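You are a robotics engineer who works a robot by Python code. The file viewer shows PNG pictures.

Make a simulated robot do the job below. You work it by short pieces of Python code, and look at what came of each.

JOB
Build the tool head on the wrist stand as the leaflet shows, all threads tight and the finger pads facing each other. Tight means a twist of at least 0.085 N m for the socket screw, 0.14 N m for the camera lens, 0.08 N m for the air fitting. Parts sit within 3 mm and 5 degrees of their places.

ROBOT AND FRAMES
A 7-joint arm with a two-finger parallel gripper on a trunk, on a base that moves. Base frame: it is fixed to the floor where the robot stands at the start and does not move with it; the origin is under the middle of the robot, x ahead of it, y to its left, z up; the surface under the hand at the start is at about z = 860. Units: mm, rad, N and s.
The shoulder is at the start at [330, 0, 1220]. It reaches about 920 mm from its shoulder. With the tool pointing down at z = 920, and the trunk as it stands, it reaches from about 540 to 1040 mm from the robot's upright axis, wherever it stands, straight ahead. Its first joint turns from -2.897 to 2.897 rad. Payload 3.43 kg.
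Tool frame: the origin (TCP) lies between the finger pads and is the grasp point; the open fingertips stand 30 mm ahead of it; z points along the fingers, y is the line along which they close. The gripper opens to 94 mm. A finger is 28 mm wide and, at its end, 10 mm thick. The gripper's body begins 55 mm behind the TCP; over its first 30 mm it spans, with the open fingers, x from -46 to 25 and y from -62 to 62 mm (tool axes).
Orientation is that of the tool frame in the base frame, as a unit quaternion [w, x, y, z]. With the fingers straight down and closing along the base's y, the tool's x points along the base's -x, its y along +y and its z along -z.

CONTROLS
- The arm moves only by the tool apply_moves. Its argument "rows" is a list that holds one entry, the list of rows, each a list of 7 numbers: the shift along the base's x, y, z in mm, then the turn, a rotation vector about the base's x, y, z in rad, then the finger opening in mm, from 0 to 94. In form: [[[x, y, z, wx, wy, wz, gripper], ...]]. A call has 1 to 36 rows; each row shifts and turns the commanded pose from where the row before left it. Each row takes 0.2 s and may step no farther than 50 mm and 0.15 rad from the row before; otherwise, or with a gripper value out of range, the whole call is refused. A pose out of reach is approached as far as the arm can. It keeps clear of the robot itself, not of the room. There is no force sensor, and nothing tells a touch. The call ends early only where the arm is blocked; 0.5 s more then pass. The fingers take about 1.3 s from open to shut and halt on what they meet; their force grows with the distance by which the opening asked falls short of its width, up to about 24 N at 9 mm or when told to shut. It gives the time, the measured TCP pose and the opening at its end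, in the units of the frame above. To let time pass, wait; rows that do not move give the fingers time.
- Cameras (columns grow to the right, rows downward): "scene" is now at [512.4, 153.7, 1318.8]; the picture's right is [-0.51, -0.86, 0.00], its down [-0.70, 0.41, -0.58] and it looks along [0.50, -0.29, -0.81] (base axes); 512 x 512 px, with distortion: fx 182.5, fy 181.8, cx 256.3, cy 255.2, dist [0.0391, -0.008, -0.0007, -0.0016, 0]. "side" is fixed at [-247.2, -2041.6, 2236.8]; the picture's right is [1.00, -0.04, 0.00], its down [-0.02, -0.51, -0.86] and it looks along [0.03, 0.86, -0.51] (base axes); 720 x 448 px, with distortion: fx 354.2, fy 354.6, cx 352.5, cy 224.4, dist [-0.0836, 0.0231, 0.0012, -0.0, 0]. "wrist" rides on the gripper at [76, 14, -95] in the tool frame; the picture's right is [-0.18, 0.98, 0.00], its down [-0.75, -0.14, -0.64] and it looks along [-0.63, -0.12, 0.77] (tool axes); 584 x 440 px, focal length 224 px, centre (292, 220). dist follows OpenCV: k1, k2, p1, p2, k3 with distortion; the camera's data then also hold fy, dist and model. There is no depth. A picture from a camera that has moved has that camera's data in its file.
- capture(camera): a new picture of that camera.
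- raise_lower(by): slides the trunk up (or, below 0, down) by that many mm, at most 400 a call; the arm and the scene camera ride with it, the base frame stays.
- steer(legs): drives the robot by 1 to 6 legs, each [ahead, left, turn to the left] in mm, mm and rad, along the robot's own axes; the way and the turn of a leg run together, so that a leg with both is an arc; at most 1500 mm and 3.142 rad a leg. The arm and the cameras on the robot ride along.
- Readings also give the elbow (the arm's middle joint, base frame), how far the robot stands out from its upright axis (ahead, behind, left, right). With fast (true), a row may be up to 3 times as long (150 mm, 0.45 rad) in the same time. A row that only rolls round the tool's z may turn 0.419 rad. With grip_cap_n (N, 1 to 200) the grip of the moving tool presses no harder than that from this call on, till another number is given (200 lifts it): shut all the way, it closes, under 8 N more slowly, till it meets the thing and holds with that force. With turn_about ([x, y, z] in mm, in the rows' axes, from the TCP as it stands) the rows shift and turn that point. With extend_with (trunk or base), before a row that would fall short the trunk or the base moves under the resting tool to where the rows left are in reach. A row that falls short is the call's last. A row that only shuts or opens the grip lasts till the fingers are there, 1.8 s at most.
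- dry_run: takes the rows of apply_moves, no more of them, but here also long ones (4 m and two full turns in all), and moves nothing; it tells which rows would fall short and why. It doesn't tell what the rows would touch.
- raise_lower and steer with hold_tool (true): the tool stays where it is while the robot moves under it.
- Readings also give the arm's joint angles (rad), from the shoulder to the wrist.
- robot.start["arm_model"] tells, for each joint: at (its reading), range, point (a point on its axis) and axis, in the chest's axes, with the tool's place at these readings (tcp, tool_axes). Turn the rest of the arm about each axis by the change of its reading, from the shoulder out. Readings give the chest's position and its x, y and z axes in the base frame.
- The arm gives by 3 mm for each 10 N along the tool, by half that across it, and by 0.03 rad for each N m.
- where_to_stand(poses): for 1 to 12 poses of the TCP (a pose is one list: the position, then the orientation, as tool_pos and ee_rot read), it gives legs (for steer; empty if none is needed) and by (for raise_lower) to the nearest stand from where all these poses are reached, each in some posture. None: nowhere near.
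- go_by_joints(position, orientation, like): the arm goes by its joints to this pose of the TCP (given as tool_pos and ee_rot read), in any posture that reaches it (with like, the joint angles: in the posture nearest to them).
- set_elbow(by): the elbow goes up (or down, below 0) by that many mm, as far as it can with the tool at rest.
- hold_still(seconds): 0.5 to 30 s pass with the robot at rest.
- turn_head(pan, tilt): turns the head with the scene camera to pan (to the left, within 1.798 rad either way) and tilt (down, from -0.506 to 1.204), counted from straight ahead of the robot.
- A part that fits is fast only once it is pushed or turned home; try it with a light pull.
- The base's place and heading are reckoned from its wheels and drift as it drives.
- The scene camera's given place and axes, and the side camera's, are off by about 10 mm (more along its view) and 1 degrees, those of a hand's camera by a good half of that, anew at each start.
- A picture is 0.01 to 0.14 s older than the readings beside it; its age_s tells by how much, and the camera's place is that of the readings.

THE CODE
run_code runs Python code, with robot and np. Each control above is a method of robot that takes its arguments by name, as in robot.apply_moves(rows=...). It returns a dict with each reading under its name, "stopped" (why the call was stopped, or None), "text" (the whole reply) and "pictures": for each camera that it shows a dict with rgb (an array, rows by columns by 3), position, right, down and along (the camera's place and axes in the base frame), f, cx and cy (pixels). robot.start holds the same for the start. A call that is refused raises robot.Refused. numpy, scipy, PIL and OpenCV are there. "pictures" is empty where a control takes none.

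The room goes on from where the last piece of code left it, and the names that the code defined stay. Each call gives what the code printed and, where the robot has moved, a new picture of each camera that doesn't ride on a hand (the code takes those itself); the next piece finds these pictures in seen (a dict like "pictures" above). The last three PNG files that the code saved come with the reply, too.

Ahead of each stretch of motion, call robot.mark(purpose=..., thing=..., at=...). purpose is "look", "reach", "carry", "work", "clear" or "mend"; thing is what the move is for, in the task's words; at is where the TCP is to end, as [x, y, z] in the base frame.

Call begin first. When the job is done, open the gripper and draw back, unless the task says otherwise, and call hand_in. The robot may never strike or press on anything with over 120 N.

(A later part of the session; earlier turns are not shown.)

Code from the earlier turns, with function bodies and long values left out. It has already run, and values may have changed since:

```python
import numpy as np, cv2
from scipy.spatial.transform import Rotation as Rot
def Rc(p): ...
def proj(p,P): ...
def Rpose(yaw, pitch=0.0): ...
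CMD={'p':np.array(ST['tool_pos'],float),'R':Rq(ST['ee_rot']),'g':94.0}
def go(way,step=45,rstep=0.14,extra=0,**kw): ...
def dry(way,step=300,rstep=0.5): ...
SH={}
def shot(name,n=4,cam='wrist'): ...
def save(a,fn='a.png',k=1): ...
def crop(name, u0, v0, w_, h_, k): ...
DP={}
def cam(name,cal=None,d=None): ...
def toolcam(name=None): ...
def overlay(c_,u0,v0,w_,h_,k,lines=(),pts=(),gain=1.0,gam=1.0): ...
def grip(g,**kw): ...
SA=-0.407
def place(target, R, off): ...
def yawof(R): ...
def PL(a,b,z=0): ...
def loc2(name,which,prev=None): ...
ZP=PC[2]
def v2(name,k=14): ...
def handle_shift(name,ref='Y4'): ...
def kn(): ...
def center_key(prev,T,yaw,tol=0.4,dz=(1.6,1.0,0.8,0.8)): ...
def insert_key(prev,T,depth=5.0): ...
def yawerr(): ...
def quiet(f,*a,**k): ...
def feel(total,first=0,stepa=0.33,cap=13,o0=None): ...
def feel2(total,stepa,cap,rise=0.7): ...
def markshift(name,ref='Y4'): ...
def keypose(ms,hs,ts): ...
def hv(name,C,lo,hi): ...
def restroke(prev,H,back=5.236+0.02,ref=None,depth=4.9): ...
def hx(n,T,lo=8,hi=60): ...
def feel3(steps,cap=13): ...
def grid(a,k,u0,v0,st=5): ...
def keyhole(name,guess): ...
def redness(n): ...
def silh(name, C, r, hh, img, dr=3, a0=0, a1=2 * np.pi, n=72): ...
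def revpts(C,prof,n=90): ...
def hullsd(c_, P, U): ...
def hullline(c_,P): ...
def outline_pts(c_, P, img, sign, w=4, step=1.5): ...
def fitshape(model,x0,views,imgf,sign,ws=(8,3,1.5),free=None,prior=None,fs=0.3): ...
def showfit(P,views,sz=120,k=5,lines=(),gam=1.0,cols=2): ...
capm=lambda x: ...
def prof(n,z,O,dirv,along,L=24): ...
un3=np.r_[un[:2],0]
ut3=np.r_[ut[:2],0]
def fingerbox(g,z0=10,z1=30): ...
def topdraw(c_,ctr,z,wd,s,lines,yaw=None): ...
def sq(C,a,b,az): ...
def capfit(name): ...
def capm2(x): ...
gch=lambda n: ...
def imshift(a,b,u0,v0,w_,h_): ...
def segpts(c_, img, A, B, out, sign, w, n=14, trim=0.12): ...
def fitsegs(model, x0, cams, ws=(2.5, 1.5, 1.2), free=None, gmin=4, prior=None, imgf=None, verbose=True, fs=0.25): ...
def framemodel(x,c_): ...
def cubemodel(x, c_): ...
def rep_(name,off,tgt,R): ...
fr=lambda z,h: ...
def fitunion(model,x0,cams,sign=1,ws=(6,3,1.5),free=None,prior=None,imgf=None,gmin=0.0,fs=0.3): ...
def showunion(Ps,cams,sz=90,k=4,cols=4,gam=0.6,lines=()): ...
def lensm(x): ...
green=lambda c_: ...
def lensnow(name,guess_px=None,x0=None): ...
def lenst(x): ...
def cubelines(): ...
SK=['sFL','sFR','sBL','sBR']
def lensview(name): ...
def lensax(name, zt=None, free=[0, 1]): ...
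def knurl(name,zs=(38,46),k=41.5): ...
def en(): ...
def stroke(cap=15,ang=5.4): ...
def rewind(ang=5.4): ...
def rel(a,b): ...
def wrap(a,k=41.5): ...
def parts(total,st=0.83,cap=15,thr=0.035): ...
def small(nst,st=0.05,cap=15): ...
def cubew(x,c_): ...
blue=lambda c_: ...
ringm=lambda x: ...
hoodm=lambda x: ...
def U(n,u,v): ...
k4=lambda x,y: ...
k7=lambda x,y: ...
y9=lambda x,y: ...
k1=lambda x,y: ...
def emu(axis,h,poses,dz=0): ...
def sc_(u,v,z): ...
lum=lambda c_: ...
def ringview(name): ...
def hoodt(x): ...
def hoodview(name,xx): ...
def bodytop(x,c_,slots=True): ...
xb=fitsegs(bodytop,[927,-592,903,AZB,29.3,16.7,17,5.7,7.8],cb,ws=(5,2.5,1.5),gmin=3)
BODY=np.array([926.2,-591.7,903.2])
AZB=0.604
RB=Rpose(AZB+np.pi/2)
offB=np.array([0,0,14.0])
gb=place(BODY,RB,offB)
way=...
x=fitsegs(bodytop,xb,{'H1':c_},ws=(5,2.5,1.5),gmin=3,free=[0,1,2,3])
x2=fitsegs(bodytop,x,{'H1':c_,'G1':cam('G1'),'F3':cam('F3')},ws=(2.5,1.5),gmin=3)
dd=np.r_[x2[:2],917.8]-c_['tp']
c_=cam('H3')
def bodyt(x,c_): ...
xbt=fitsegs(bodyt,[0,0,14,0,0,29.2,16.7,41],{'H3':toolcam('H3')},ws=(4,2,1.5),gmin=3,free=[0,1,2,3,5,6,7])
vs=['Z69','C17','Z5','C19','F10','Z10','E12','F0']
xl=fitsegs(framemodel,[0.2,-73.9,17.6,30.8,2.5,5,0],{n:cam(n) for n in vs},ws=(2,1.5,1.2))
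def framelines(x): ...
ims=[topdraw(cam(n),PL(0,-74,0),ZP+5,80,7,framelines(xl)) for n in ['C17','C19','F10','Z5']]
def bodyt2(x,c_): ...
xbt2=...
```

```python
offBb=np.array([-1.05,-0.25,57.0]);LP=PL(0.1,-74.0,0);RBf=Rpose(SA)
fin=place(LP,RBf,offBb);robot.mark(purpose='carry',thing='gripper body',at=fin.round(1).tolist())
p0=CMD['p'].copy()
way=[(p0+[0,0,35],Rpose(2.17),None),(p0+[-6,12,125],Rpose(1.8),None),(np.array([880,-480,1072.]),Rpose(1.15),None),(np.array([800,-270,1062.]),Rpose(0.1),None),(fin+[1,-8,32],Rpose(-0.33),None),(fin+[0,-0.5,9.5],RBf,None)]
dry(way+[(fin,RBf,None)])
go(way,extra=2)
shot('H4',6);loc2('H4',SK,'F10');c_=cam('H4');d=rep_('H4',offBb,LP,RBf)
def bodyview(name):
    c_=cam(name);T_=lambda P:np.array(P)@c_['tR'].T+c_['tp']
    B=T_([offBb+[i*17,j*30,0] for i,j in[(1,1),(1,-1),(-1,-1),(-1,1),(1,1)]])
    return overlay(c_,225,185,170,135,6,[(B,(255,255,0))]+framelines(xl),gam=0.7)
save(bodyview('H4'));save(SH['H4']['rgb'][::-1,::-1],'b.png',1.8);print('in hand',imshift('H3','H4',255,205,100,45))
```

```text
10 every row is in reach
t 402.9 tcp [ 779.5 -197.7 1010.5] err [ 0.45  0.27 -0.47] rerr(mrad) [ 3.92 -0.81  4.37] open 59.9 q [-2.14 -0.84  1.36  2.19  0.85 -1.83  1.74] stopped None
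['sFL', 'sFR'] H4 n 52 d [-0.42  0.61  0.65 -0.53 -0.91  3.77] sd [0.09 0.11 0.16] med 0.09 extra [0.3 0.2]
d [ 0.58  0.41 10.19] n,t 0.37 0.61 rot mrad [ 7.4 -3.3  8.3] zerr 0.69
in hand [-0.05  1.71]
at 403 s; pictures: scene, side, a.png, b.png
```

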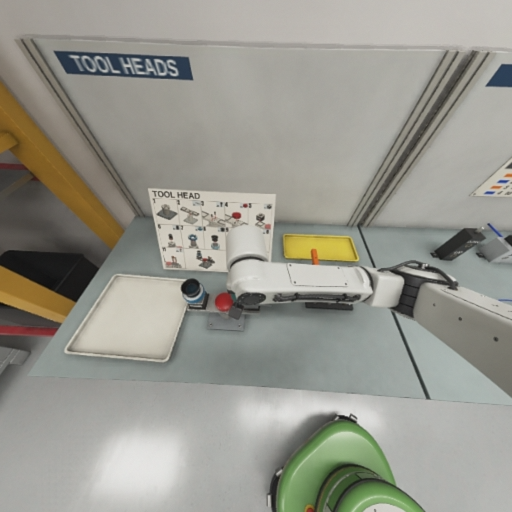

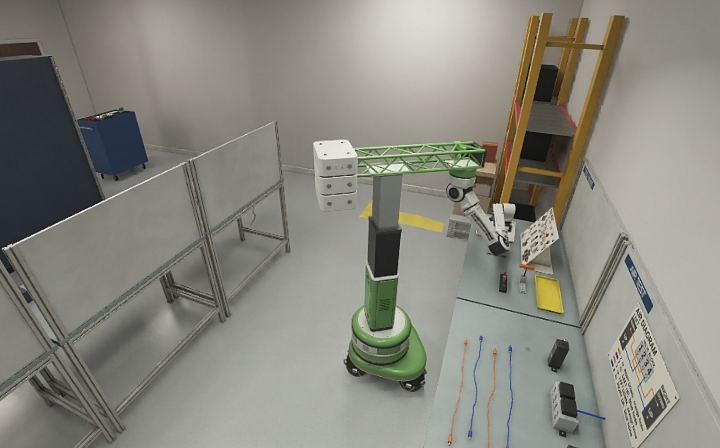

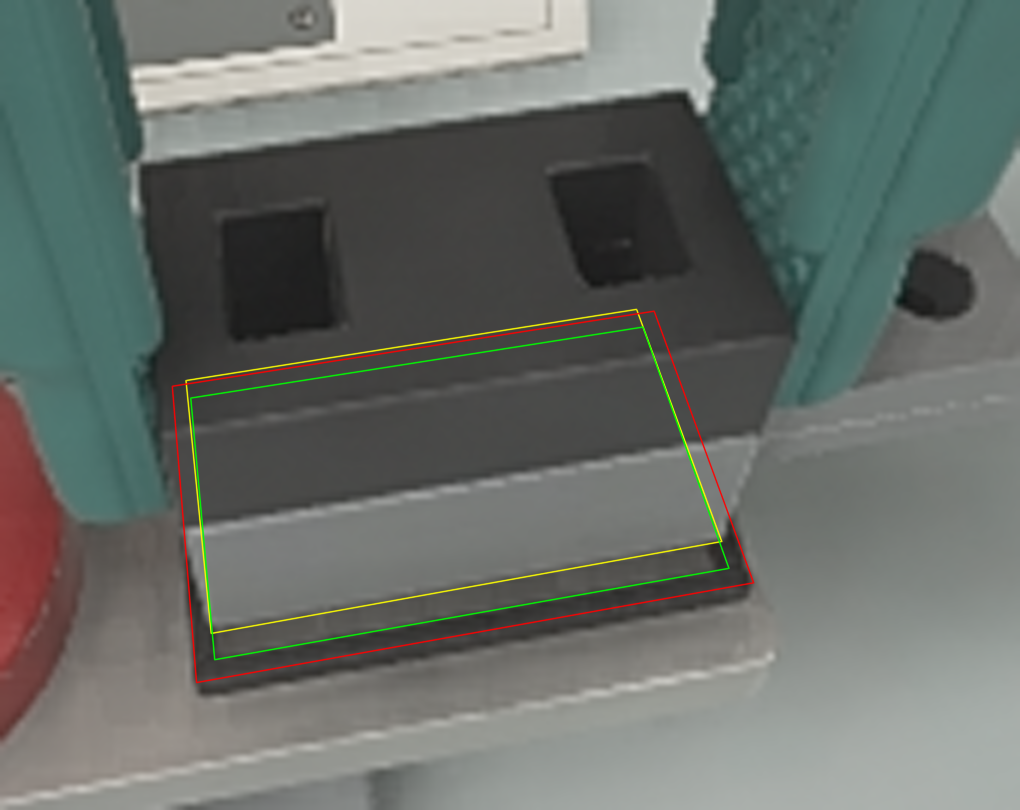

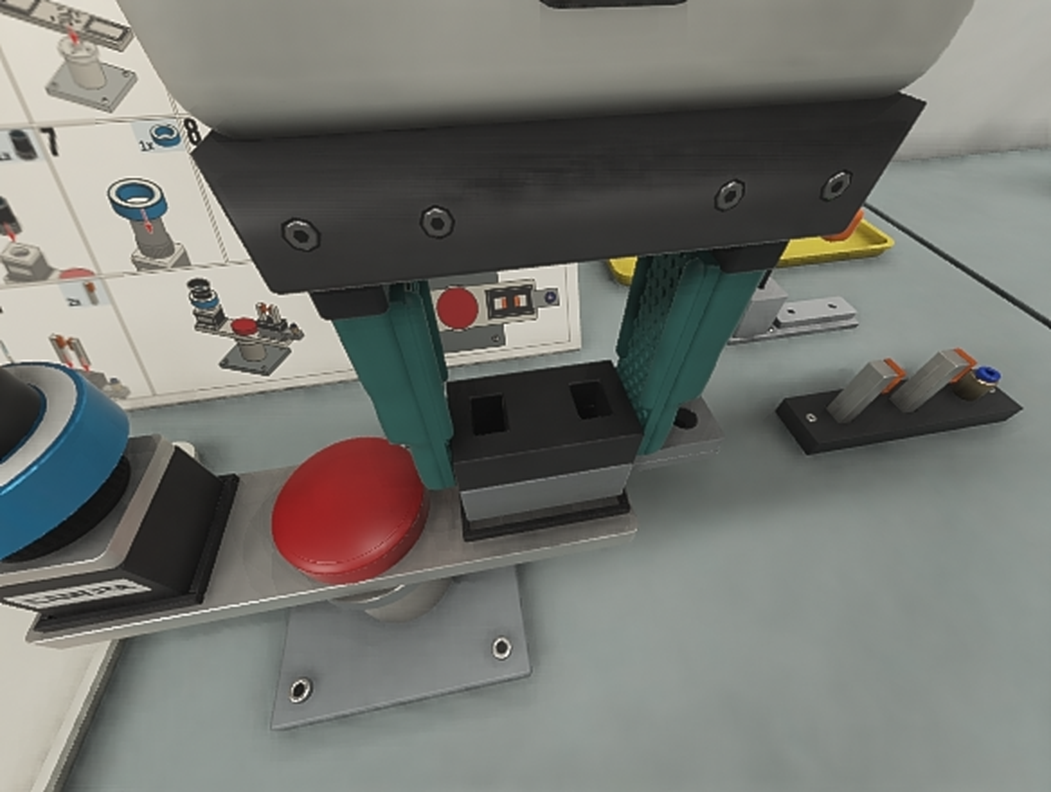

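```python
x_=fitsegs(bodyt2,xbt2,{'H4':toolcam('H4')},ws=(2.5,1.5),gmin=3,free=[0,1,2,3,4])
Rn=Rot.from_rotvec([-0.003,0,-0.006]).as_matrix()@RBf
go([(CMD['p']+[-0.7*d[0],-0.7*d[1],-(d[2]-6.8)],Rn,None)],extra=2)
shot('H5',6);loc2('H5',SK,'H4');d=rep_('H5',offBb,LP,RBf)
if max(abs(d@un3),abs(d@ut3))<0.55:
    go([(CMD['p']+[-0.4*d[0],-0.4*d[1],-(d[2]+1.5)],None,None)],extra=2,step=3)
    shot('H6',6);loc2('H6',SK,'H5');d=rep_('H6',offBb,LP,RBf);save(bodyview('H6'))
else: save(bodyview('H5'))
```

```text
fit [-2.698, -0.765, 16.837, 0.01, 0.017, 29.9, 17.038, 42.0, 17.188, 5.866, 8.188] {'H4': (168, 0.33)}
t 403.6 tcp [ 779.6 -197.9 1008.4] err [0.96 0.36 0.82] rerr(mrad) [ 8.46 -3.2   0.17] open 59.9 q [-2.14 -0.83  1.36  2.18  0.84 -1.82  1.74] stopped None
['sFL', 'sFR'] H5 n 51 d [ 0.09 -0.01 -0.11 -0.69  1.51  3.12] sd [0.09 0.1  0.16] med 0.08 extra [0.17 0.05]
d [1.19 0.33 7.11] n,t 0.96 0.78 rot mrad [ 8.  -2.4 -2. ] zerr 1.0
at 404 s; pictures: scene, side, a.png
```

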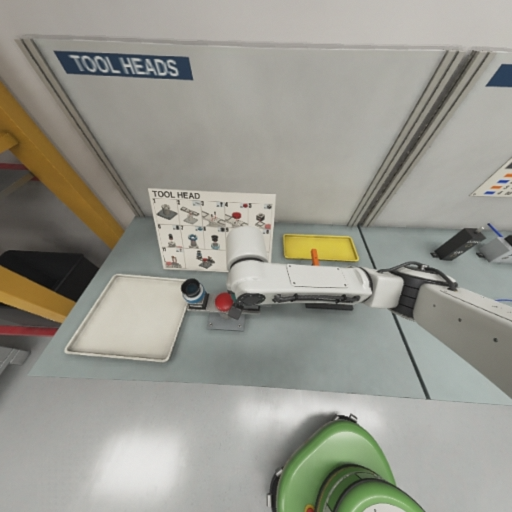

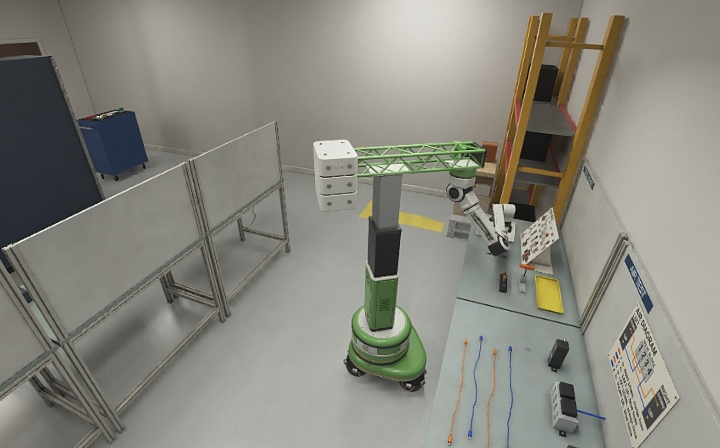

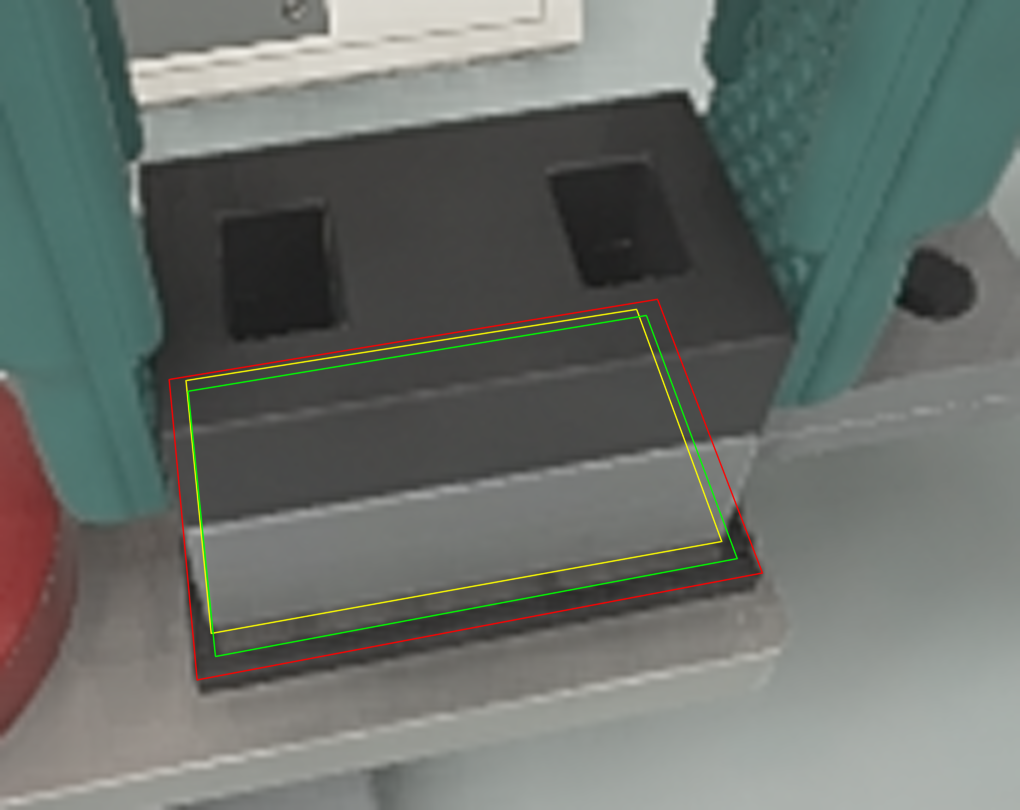

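```python
go([(CMD['p']+[-0.95,-0.3,-0.8],None,None)],extra=2)
shot('H6',6);loc2('H6',SK,'H5');d=rep_('H6',offBb,LP,RBf)
if max(abs(d@un3),abs(d@ut3))<0.6:
    go([(CMD['p']+[-0.4*d[0],-0.4*d[1],-(d[2]+1.5)],None,None)],extra=2,step=3)
    shot('H7',6);loc2('H7',SK,'H6');d=rep_('H7',offBb,LP,RBf);save(bodyview('H7'))
else: save(bodyview('H6'))
```

```text
t 404.3 tcp [ 778.2 -197.3 1008.6] err [0.51 1.26 1.82] rerr(mrad) [ 8.46 -3.2   0.17] open 59.9 q [-2.13 -0.83  1.35  2.18  0.84 -1.82  1.74] stopped None
['sFL', 'sFR'] H6 n 48 d [-0.43  0.33  0.29  1.03  0.84  2.54] sd [0.09 0.1  0.16] med 0.08 extra [0.11 0.06]
d [-0.95  0.35  6.41] n,t -1.01 -0.06 rot mrad [ 8.2 -2.3 -1.9] zerr 1.11
at 404 s; pictures: scene, side, a.png
```

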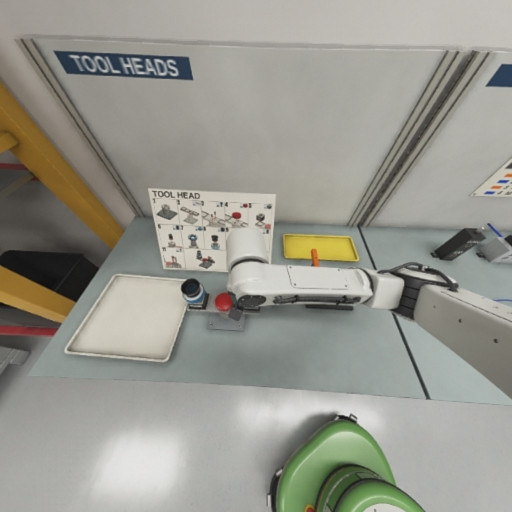

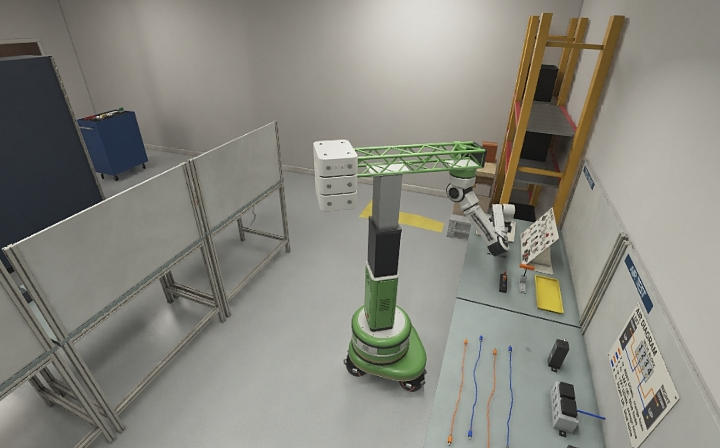

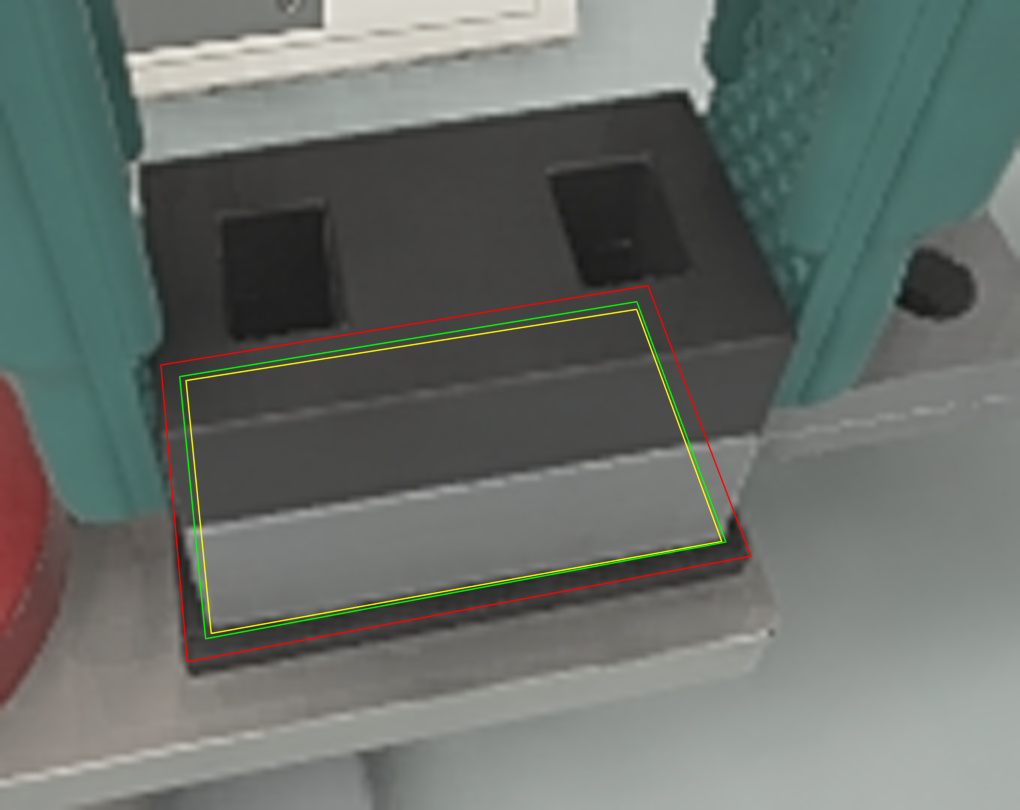

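```python
go([(CMD['p']+0.45*un3+[0,0,-0.7],None,None),(CMD['p']+0.45*un3+[0,0,-(d[2]+1.5)],None,None)],extra=2,step=2.5)
shot('H7',6);loc2('H7',SK,'H6');d=rep_('H7',offBb,LP,RBf);save(bodyview('H7'))
```

```text
t 405.6 tcp [ 778.7 -198.1 1001.6] err [0.59 0.63 2.73] rerr(mrad) [ 4.14 -4.33  0.18] open 59.9 q [-2.13 -0.84  1.33  2.17  0.83 -1.8   1.74] stopped None
['sFL', 'sFR'] H7 n 40 d [-0.31  1.37 -0.08  2.19  1.35  5.17] sd [0.1  0.12 0.18] med 0.09 extra [0.06 0.14]
d [ 0.44 -0.03 -0.35] n,t 0.41 0.15 rot mrad [ 3.  -2.6 -1.1] zerr 2.26
at 406 s; pictures: scene, side, a.png
```

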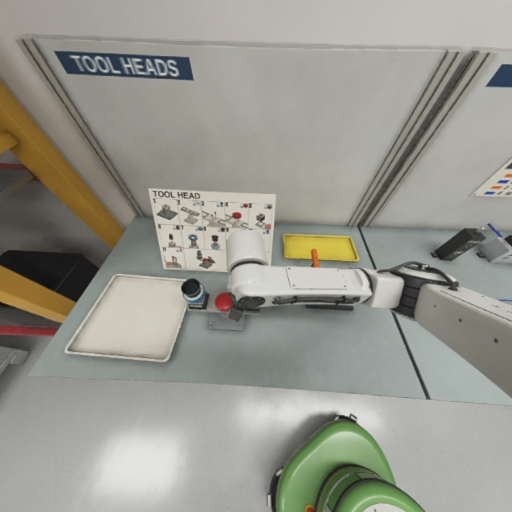

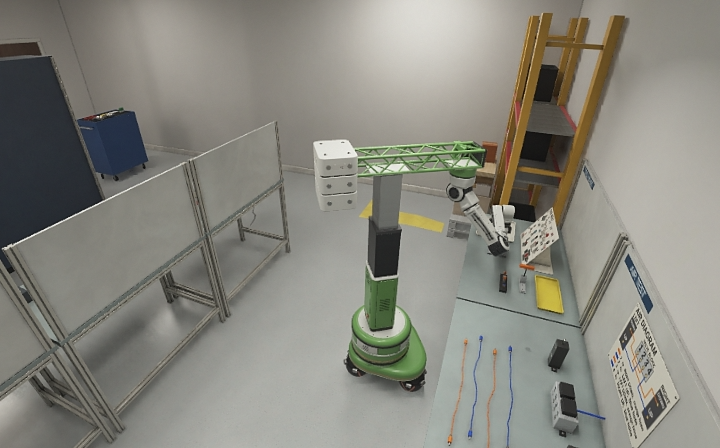

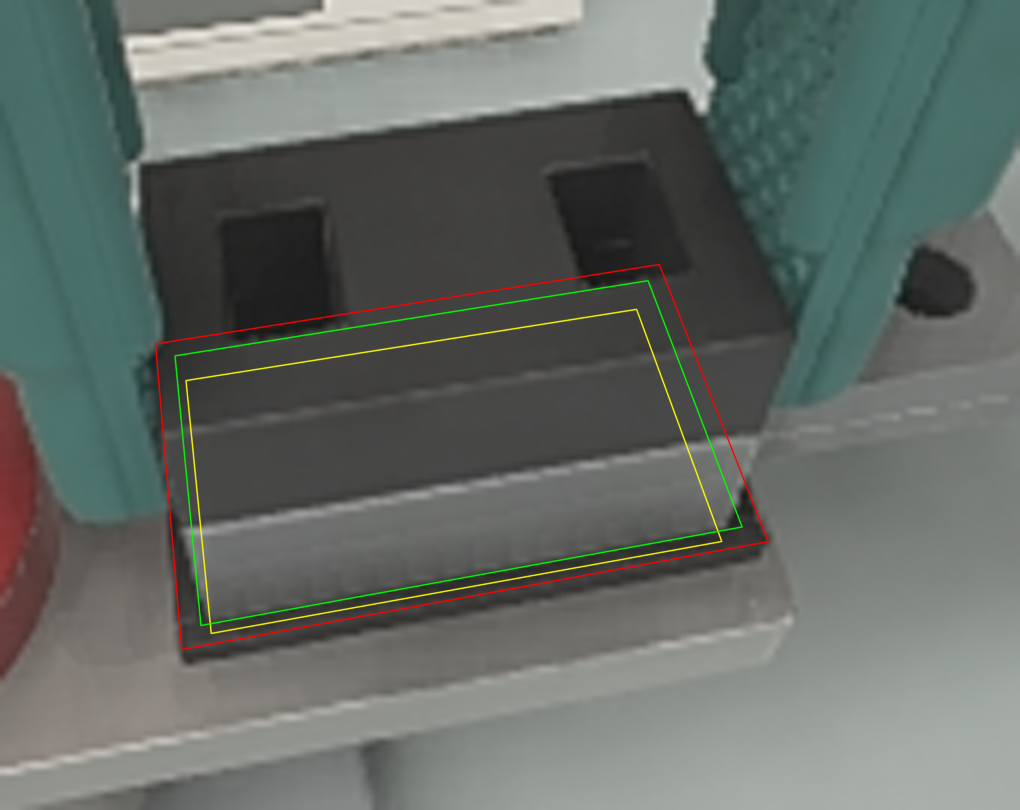

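```python
robot.mark(purpose='work',thing='gripper body',at=fin.round(1).tolist())
go([(CMD['p']+[0,0,-5.2],None,None)],extra=3,step=2.6)
shot('H8',6);loc2('H8',SK,'H7');d=rep_('H8',offBb,LP,RBf);z0=cam('H8')['tp'][2]
go([(np.r_[CMD['p'][:2],z0-0.8],None,None),(np.r_[CMD['p'][:2],z0+0.5],None,None),(np.r_[CMD['p'][:2],z0+1.8],None,None)],extra=2,step=7)
shot('H9',6);loc2('H9',SK,'H8');d=rep_('H9',offBb,LP,RBf)
print('plate in picture',imshift('H7','H8',255,285,105,35),imshift('H8','H9',255,285,105,35))
```

```text
t 406.7 tcp [ 778.6 -198.1 1001.6] err [0.49 0.63 7.93] rerr(mrad) [ 4.14 -4.33  0.18] open 59.9 q [-2.13 -0.83  1.33  2.16  0.83 -1.8   1.74] stopped None
['sFL', 'sFR'] H8 n 40 d [-0.33  1.42  0.08  2.13  1.65  4.86] sd [0.1  0.12 0.18] med 0.07 extra [0.04 0.15]
d [ 0.4   0.05 -0.2 ] n,t 0.35 0.21 rot mrad [ 2.9 -3.3 -1.7] zerr 7.6
t 407.8 tcp [ 778.7 -198.1 1001.6] err [ 0.59  0.63 -1.47] rerr(mrad) [ 4.14 -4.33  0.18] open 59.9 q [-2.13 -0.83  1.33  2.17  0.83 -1.8   1.74] stopped None
['sFL', 'sFR'] H9 n 40 d [-0.34  1.42  0.05  2.17  1.47  4.98] sd [0.1  0.12 0.18] med 0.08 extra [0.04 0.13]
d [ 0.43  0.02 -0.23] n,t 0.38 0.19 rot mrad [ 2.7 -3.3 -1.6] zerr -1.83
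plate in picture [0.1  0.04] [-0.04 -0.02]
at 408 s; pictures: scene, side
```

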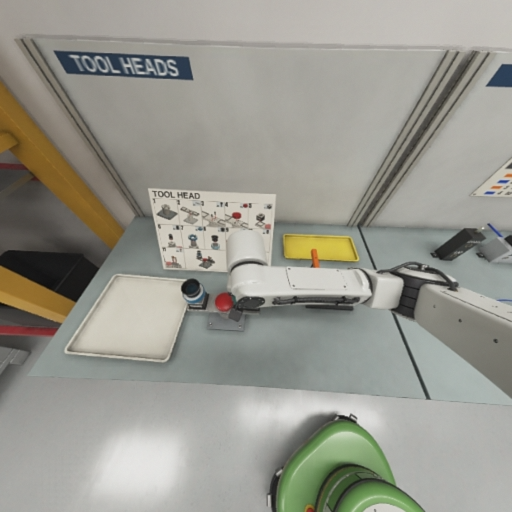

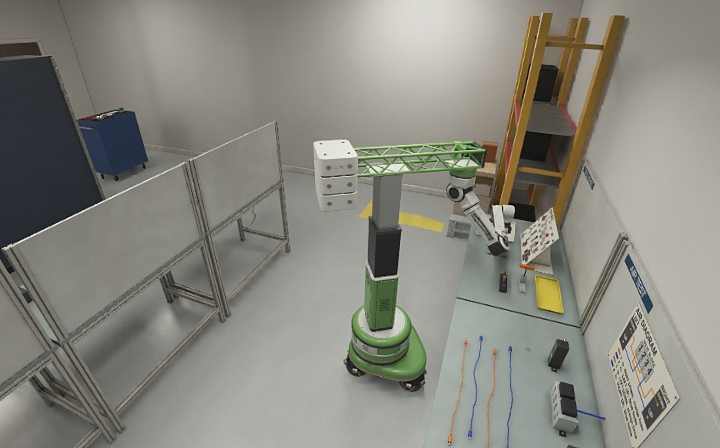

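```python
robot.mark(purpose='clear',thing='gripper body',at=[765,-235,1035])
go([(np.r_[CMD['p'][:2],z0-1.8],None,None)],step=7)
grip(72)
p0=CMD['p'].copy()
go([(p0+[0,0,26],None,72),(p0+[-13,-32,36],Rpose(-0.15),66)],extra=2)
shot('H10',6);loc2('H10',SK,'H9');save(SH['H10']['rgb'][::-1,::-1],'a.png',2)
FIT0=np.array([695.8,-519,880])
ims=[]
for n in ['K1','K4','K2','Y9','F1','H9','H10','Y5']:
    c_=cam(n);u=np.array([583,439])-proj(c_,FIT0)[0]
    ims.append(overlay(c_,int(np.clip(u[0]-30,0,524)),int(np.clip(u[1]-30,0,380)),60,60,6,[],gam=0.7))
save(np.vstack([np.hstack(ims[:4]),np.hstack(ims[4:])]),'b.png')
save(np.hstack([crop('L1',450,325,100,85,7),crop('Y9',30,165,70,85,7)]),'c.png')
```

```text
t 408.2 tcp [ 778.7 -198.1 1001.6] err [0.59 0.63 2.13] rerr(mrad) [ 4.14 -4.33  0.18] open 59.9 q [-2.13 -0.83  1.33  2.17  0.83 -1.8   1.74] stopped None
t 409.2 tcp [ 778.2 -199.2 1001. ] err [ 0.09 -0.47  1.53] rerr(mrad) [ 4.14 -4.33  0.18] open 71.9 q [-2.13 -0.83  1.33  2.17  0.83 -1.8   1.74] stopped None
t 410.7 tcp [ 766.3 -231.8 1037.4] err [ 1.19 -1.07  1.93] rerr(mrad) [ 9.98 -0.75  3.82] open 65.7 q [-2.04 -0.93  1.32  2.3   0.94 -1.81  1.51] stopped None
['sFL', 'sFR'] H10 n 76 d [-0.45  1.07 -0.55  1.54  2.16  1.91] sd [0.1  0.12 0.15] med 0.08 extra [0.12 0.25]
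at 411 s; pictures: scene, side, a.png, b.png, c.png
```

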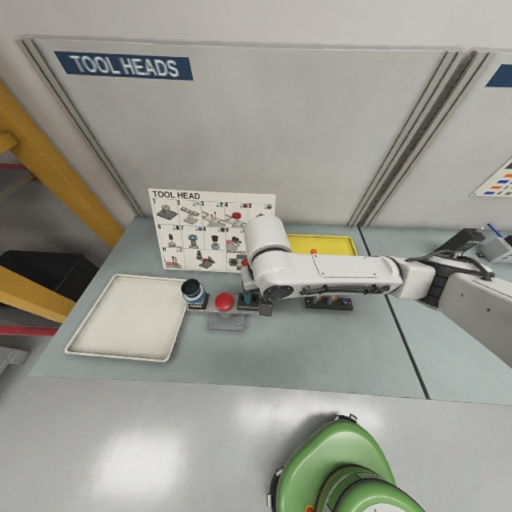

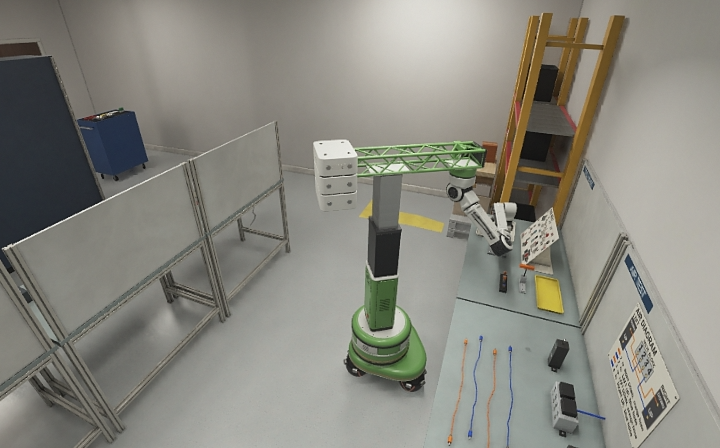

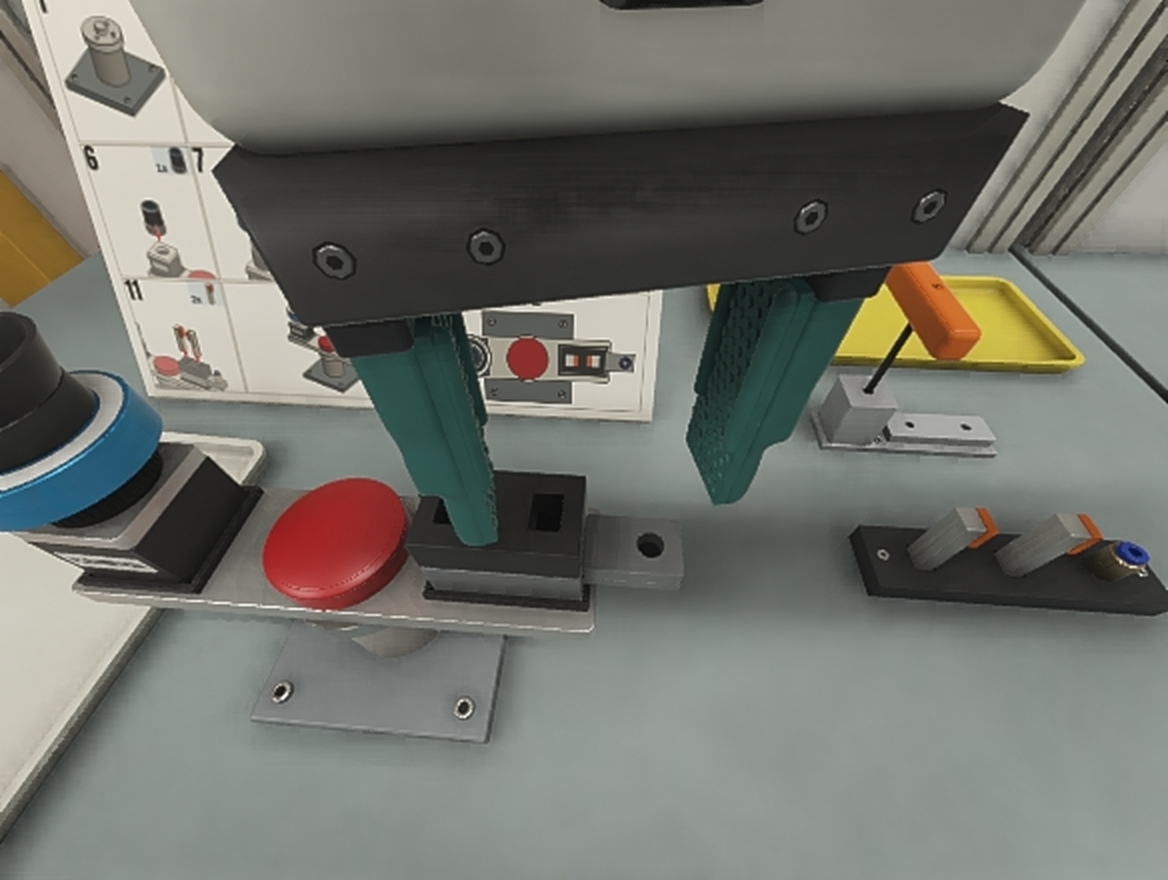

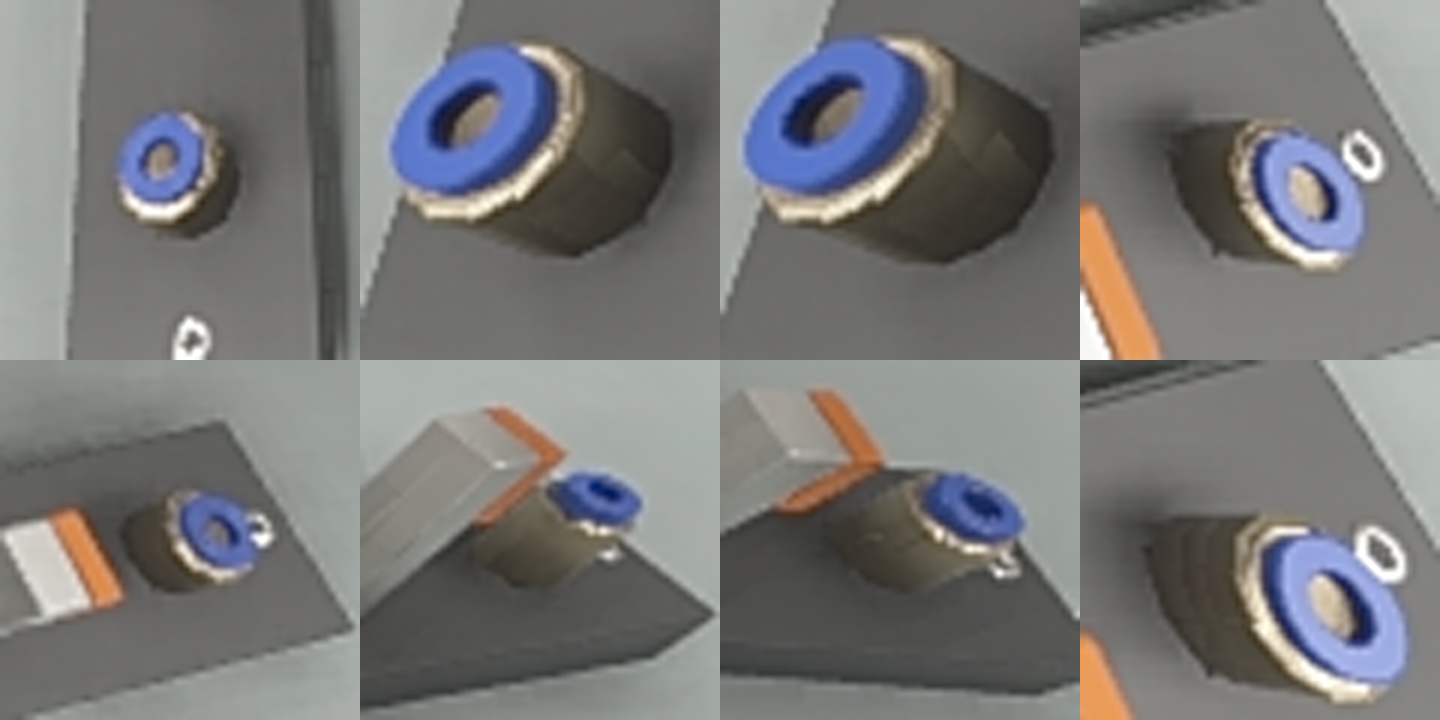

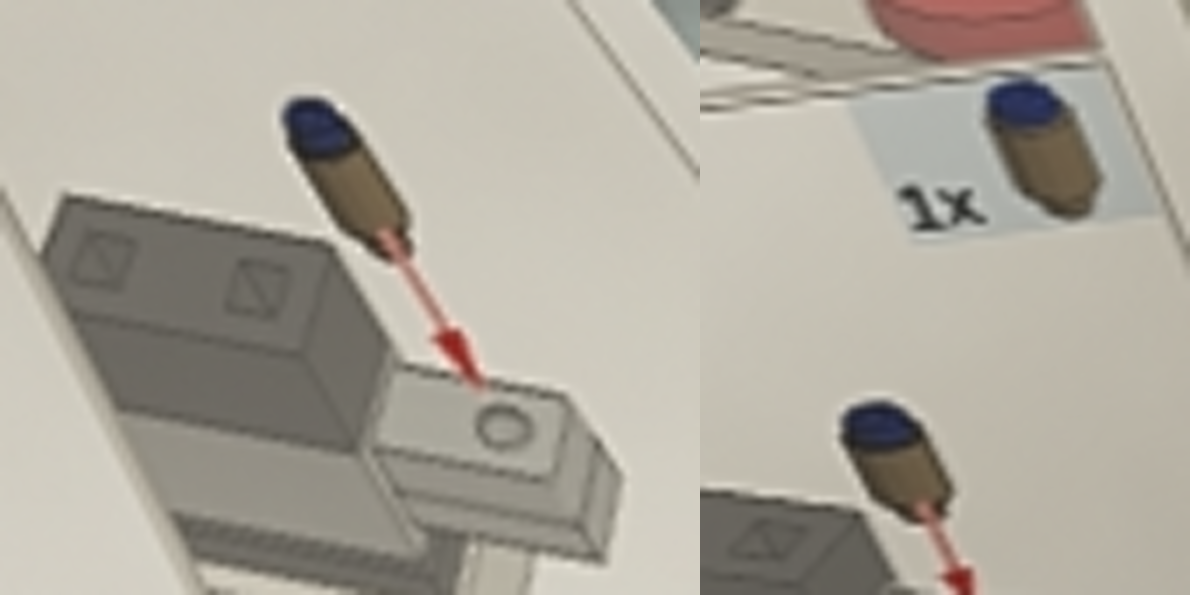

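```python
import inspect
print(list(SH.keys()))
FT0=np.array([695.8,-520,880])
L=[]
for n in SH:
    try:
        c_=cam(n)
    except Exception as e: continue
    u=proj(c_,FT0)[0];d=np.linalg.norm(FT0-c_['position']);z=((FT0-c_['position'])@Rc(c_))[2]
    if z>0 and 10<u[0]<574 and 10<u[1]<430: L.append((round(z),round(d),n,u.round(),n in DP))
L.sort();
for l in L[:30]: print(l)
save(SH['H10']['rgb'][::-1,::-1],'a.png',2)
print(SK)
```

```text
['L1', 'L3', 'S1', 'T1', 'T2', 'T3', 'T4', 'P1', 'P2', 'P3', 'P4', 'K1', 'K2', 'K3', 'K4', 'A1', 'A2', 'A3', 'A4', 'A5', 'A6', 'K5', 'K6', 'K7', 'B1', 'B2', 'B3', 'B5', 'B60', 'B61', 'B7', 'B4', 'Y1', 'Y2', 'Y3', 'Y4', 'Z1', 'Z2', 'Z3', 'Z4', 'Z5', 'Z6', 'Z7', 'Z8', 'Z9', 'Z10', 'Z12', 'Z13', 'Z14', 'Z15', 'Z16', 'Z17', 'Z18', 'Z19', 'Z20', 'Z21', 'Z22', 'Z23', 'tmp', 'Z24', 'Z25', 'Z26', 'Z27', 'Z28', 'Z29', 'Z30', 'Z31', 'Z32', 'Z33', 'Z34', 'Z35', 'Z36', 'Z37', 'Z38', 'Z39', 'Z40', 'Z41', 'Z42', 'Z43', 'Z44', 'Z45', 'Z46', 'Z47', 'Z48', 'Z49', 'Z50', 'Z51', 'Z52', 'Z53', 'Z54', 'Z55', 'Z56', 'Z57', 'Z58', 'Z59', 'Z60', 'Z61', 'Z62', 'Z63', 'Z64', 'Z65', 'Z66', 'Z67', 'Z68', 'Z69', 'Y5', 'Y6', 'Y7', 'Y8', 'Y9', 'C1', 'C2', 'C3', 'C4', 'C5', 'C6', 'C7', 'C8', 'C9', 'C10', 'C11', 'C12', 'C13', 'C14', 'C15', 'C16', 'C17', 'C18', 'C19', 'D1', 'D2', 'D3', 'D4', 'D5', 'D6', 'D7', 'D8', 'D9', 'E1', 'E2', 'sc', 'E3', 'E4', 'E5', 'E6', 'E7', 'E8', 'E9', 'E10', 'E11', 'E12', 'E13', 'E14', 'E15', 'E16', 'E17', 'E18', 'E19', 'E20', 'E21', 'E22', 'E23', 'E24', 'E25', 'E26', 'E27', 'E28', 'E29', 'E30', 'E31', 'E32', 'E33', 'E34', 'E35', 'E36', 'sc2', 'F0', 'F1', 'F2', 'F3', 'F4', 'F5', 'F6', 'F7', 'F8', 'F9', 'F10', 'G1', 'G2', 'G3', 'G4', 'G5', 'G6', 'G7', 'G8', 'G9', 'H1', 'H2', 'H3', 'H4', 'H5', 'H6', 'H7', 'H8', 'H9', 'H10']
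(113, 158, 'K3', array([486., 119.]), False)
(121, 211, 'Y2', array([42., 18.]), True)
(121, 213, 'Y8', array([39., 15.]), False)
(122, 211, 'Y3', array([45., 19.]), True)
(126, 171, 'K2', array([468., 110.]), False)
(133, 179, 'K4', array([458., 105.]), False)
(149, 241, 'Y7', array([86., 21.]), False)
(155, 246, 'Y6', array([95., 24.]), False)
(158, 250, 'Y5', array([102.,  20.]), False)
(163, 257, 'Y4', array([105.,  20.]), True)
(178, 273, 'Y1', array([119.,  23.]), True)
(194, 289, 'Y9', array([128.,  33.]), False)
(221, 262, 'K1', array([359.,  93.]), False)
(254, 326, 'H3', array([447., 311.]), False)
(255, 326, 'H2', array([447., 311.]), False)
(256, 403, 'H10', array([ 26., 157.]), True)
(258, 334, 'G3', array([435., 334.]), False)
(260, 335, 'G2', array([434., 333.]), False)
(272, 336, 'H1', array([437., 289.]), False)
(273, 374, 'F1', array([127.,  90.]), True)
(280, 346, 'G1', array([425., 311.]), False)
(283, 427, 'H7', array([ 39., 231.]), True)
(283, 427, 'H8', array([ 39., 231.]), True)
(283, 427, 'H9', array([ 39., 231.]), True)
(288, 430, 'H6', array([ 43., 229.]), True)
(288, 431, 'H5', array([ 42., 228.]), True)
(288, 432, 'H4', array([ 42., 225.]), True)
(311, 496, 'Z17', array([570., 204.]), True)
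(312, 497, 'Z16', array([569., 203.]), True)
(313, 502, 'Z60', array([572., 199.]), True)
['sFL', 'sFR', 'sBL', 'sBR']
at 411 s; pictures: a.png
```

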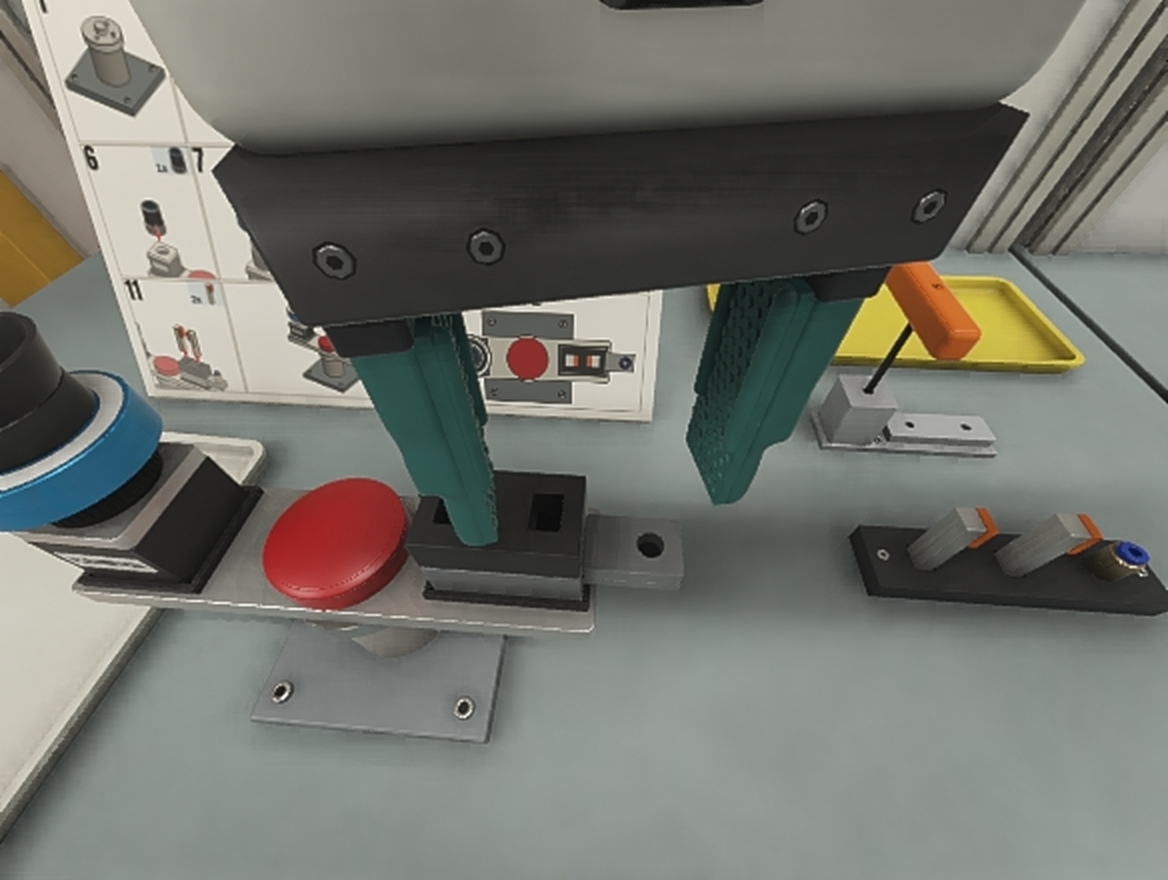

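```python
ims=[]
for n in ['K3','K2','K4','Y2','Y5','Y9','K1','H10']:
    c_=cam(n);u=np.array([583,439])-proj(c_,FT0)[0];z=((FT0-c_['position'])@Rc(c_))[2];sz=int(50*224/z*1.1)
    u0=int(np.clip(u[0]-sz/2,0,584-sz));v0=int(np.clip(u[1]-sz/2,0,440-sz))
    im=cv2.resize(np.ascontiguousarray(c_['rgb'][::-1,::-1][v0:v0+sz,u0:u0+sz]),(400,400),interpolation=cv2.INTER_CUBIC);ims.append(255*(np.clip(im,0,255)/255)**0.7)
save(np.vstack([np.hstack(ims[:4]),np.hstack(ims[4:])]),'a.png')
save(SH['L3']['rgb'][::-1,::-1],'b.png',2)
save(SH['L1']['rgb'][::-1,::-1],'c.png',2)
```

```text
at 411 s; pictures: a.png, b.png, c.png
```

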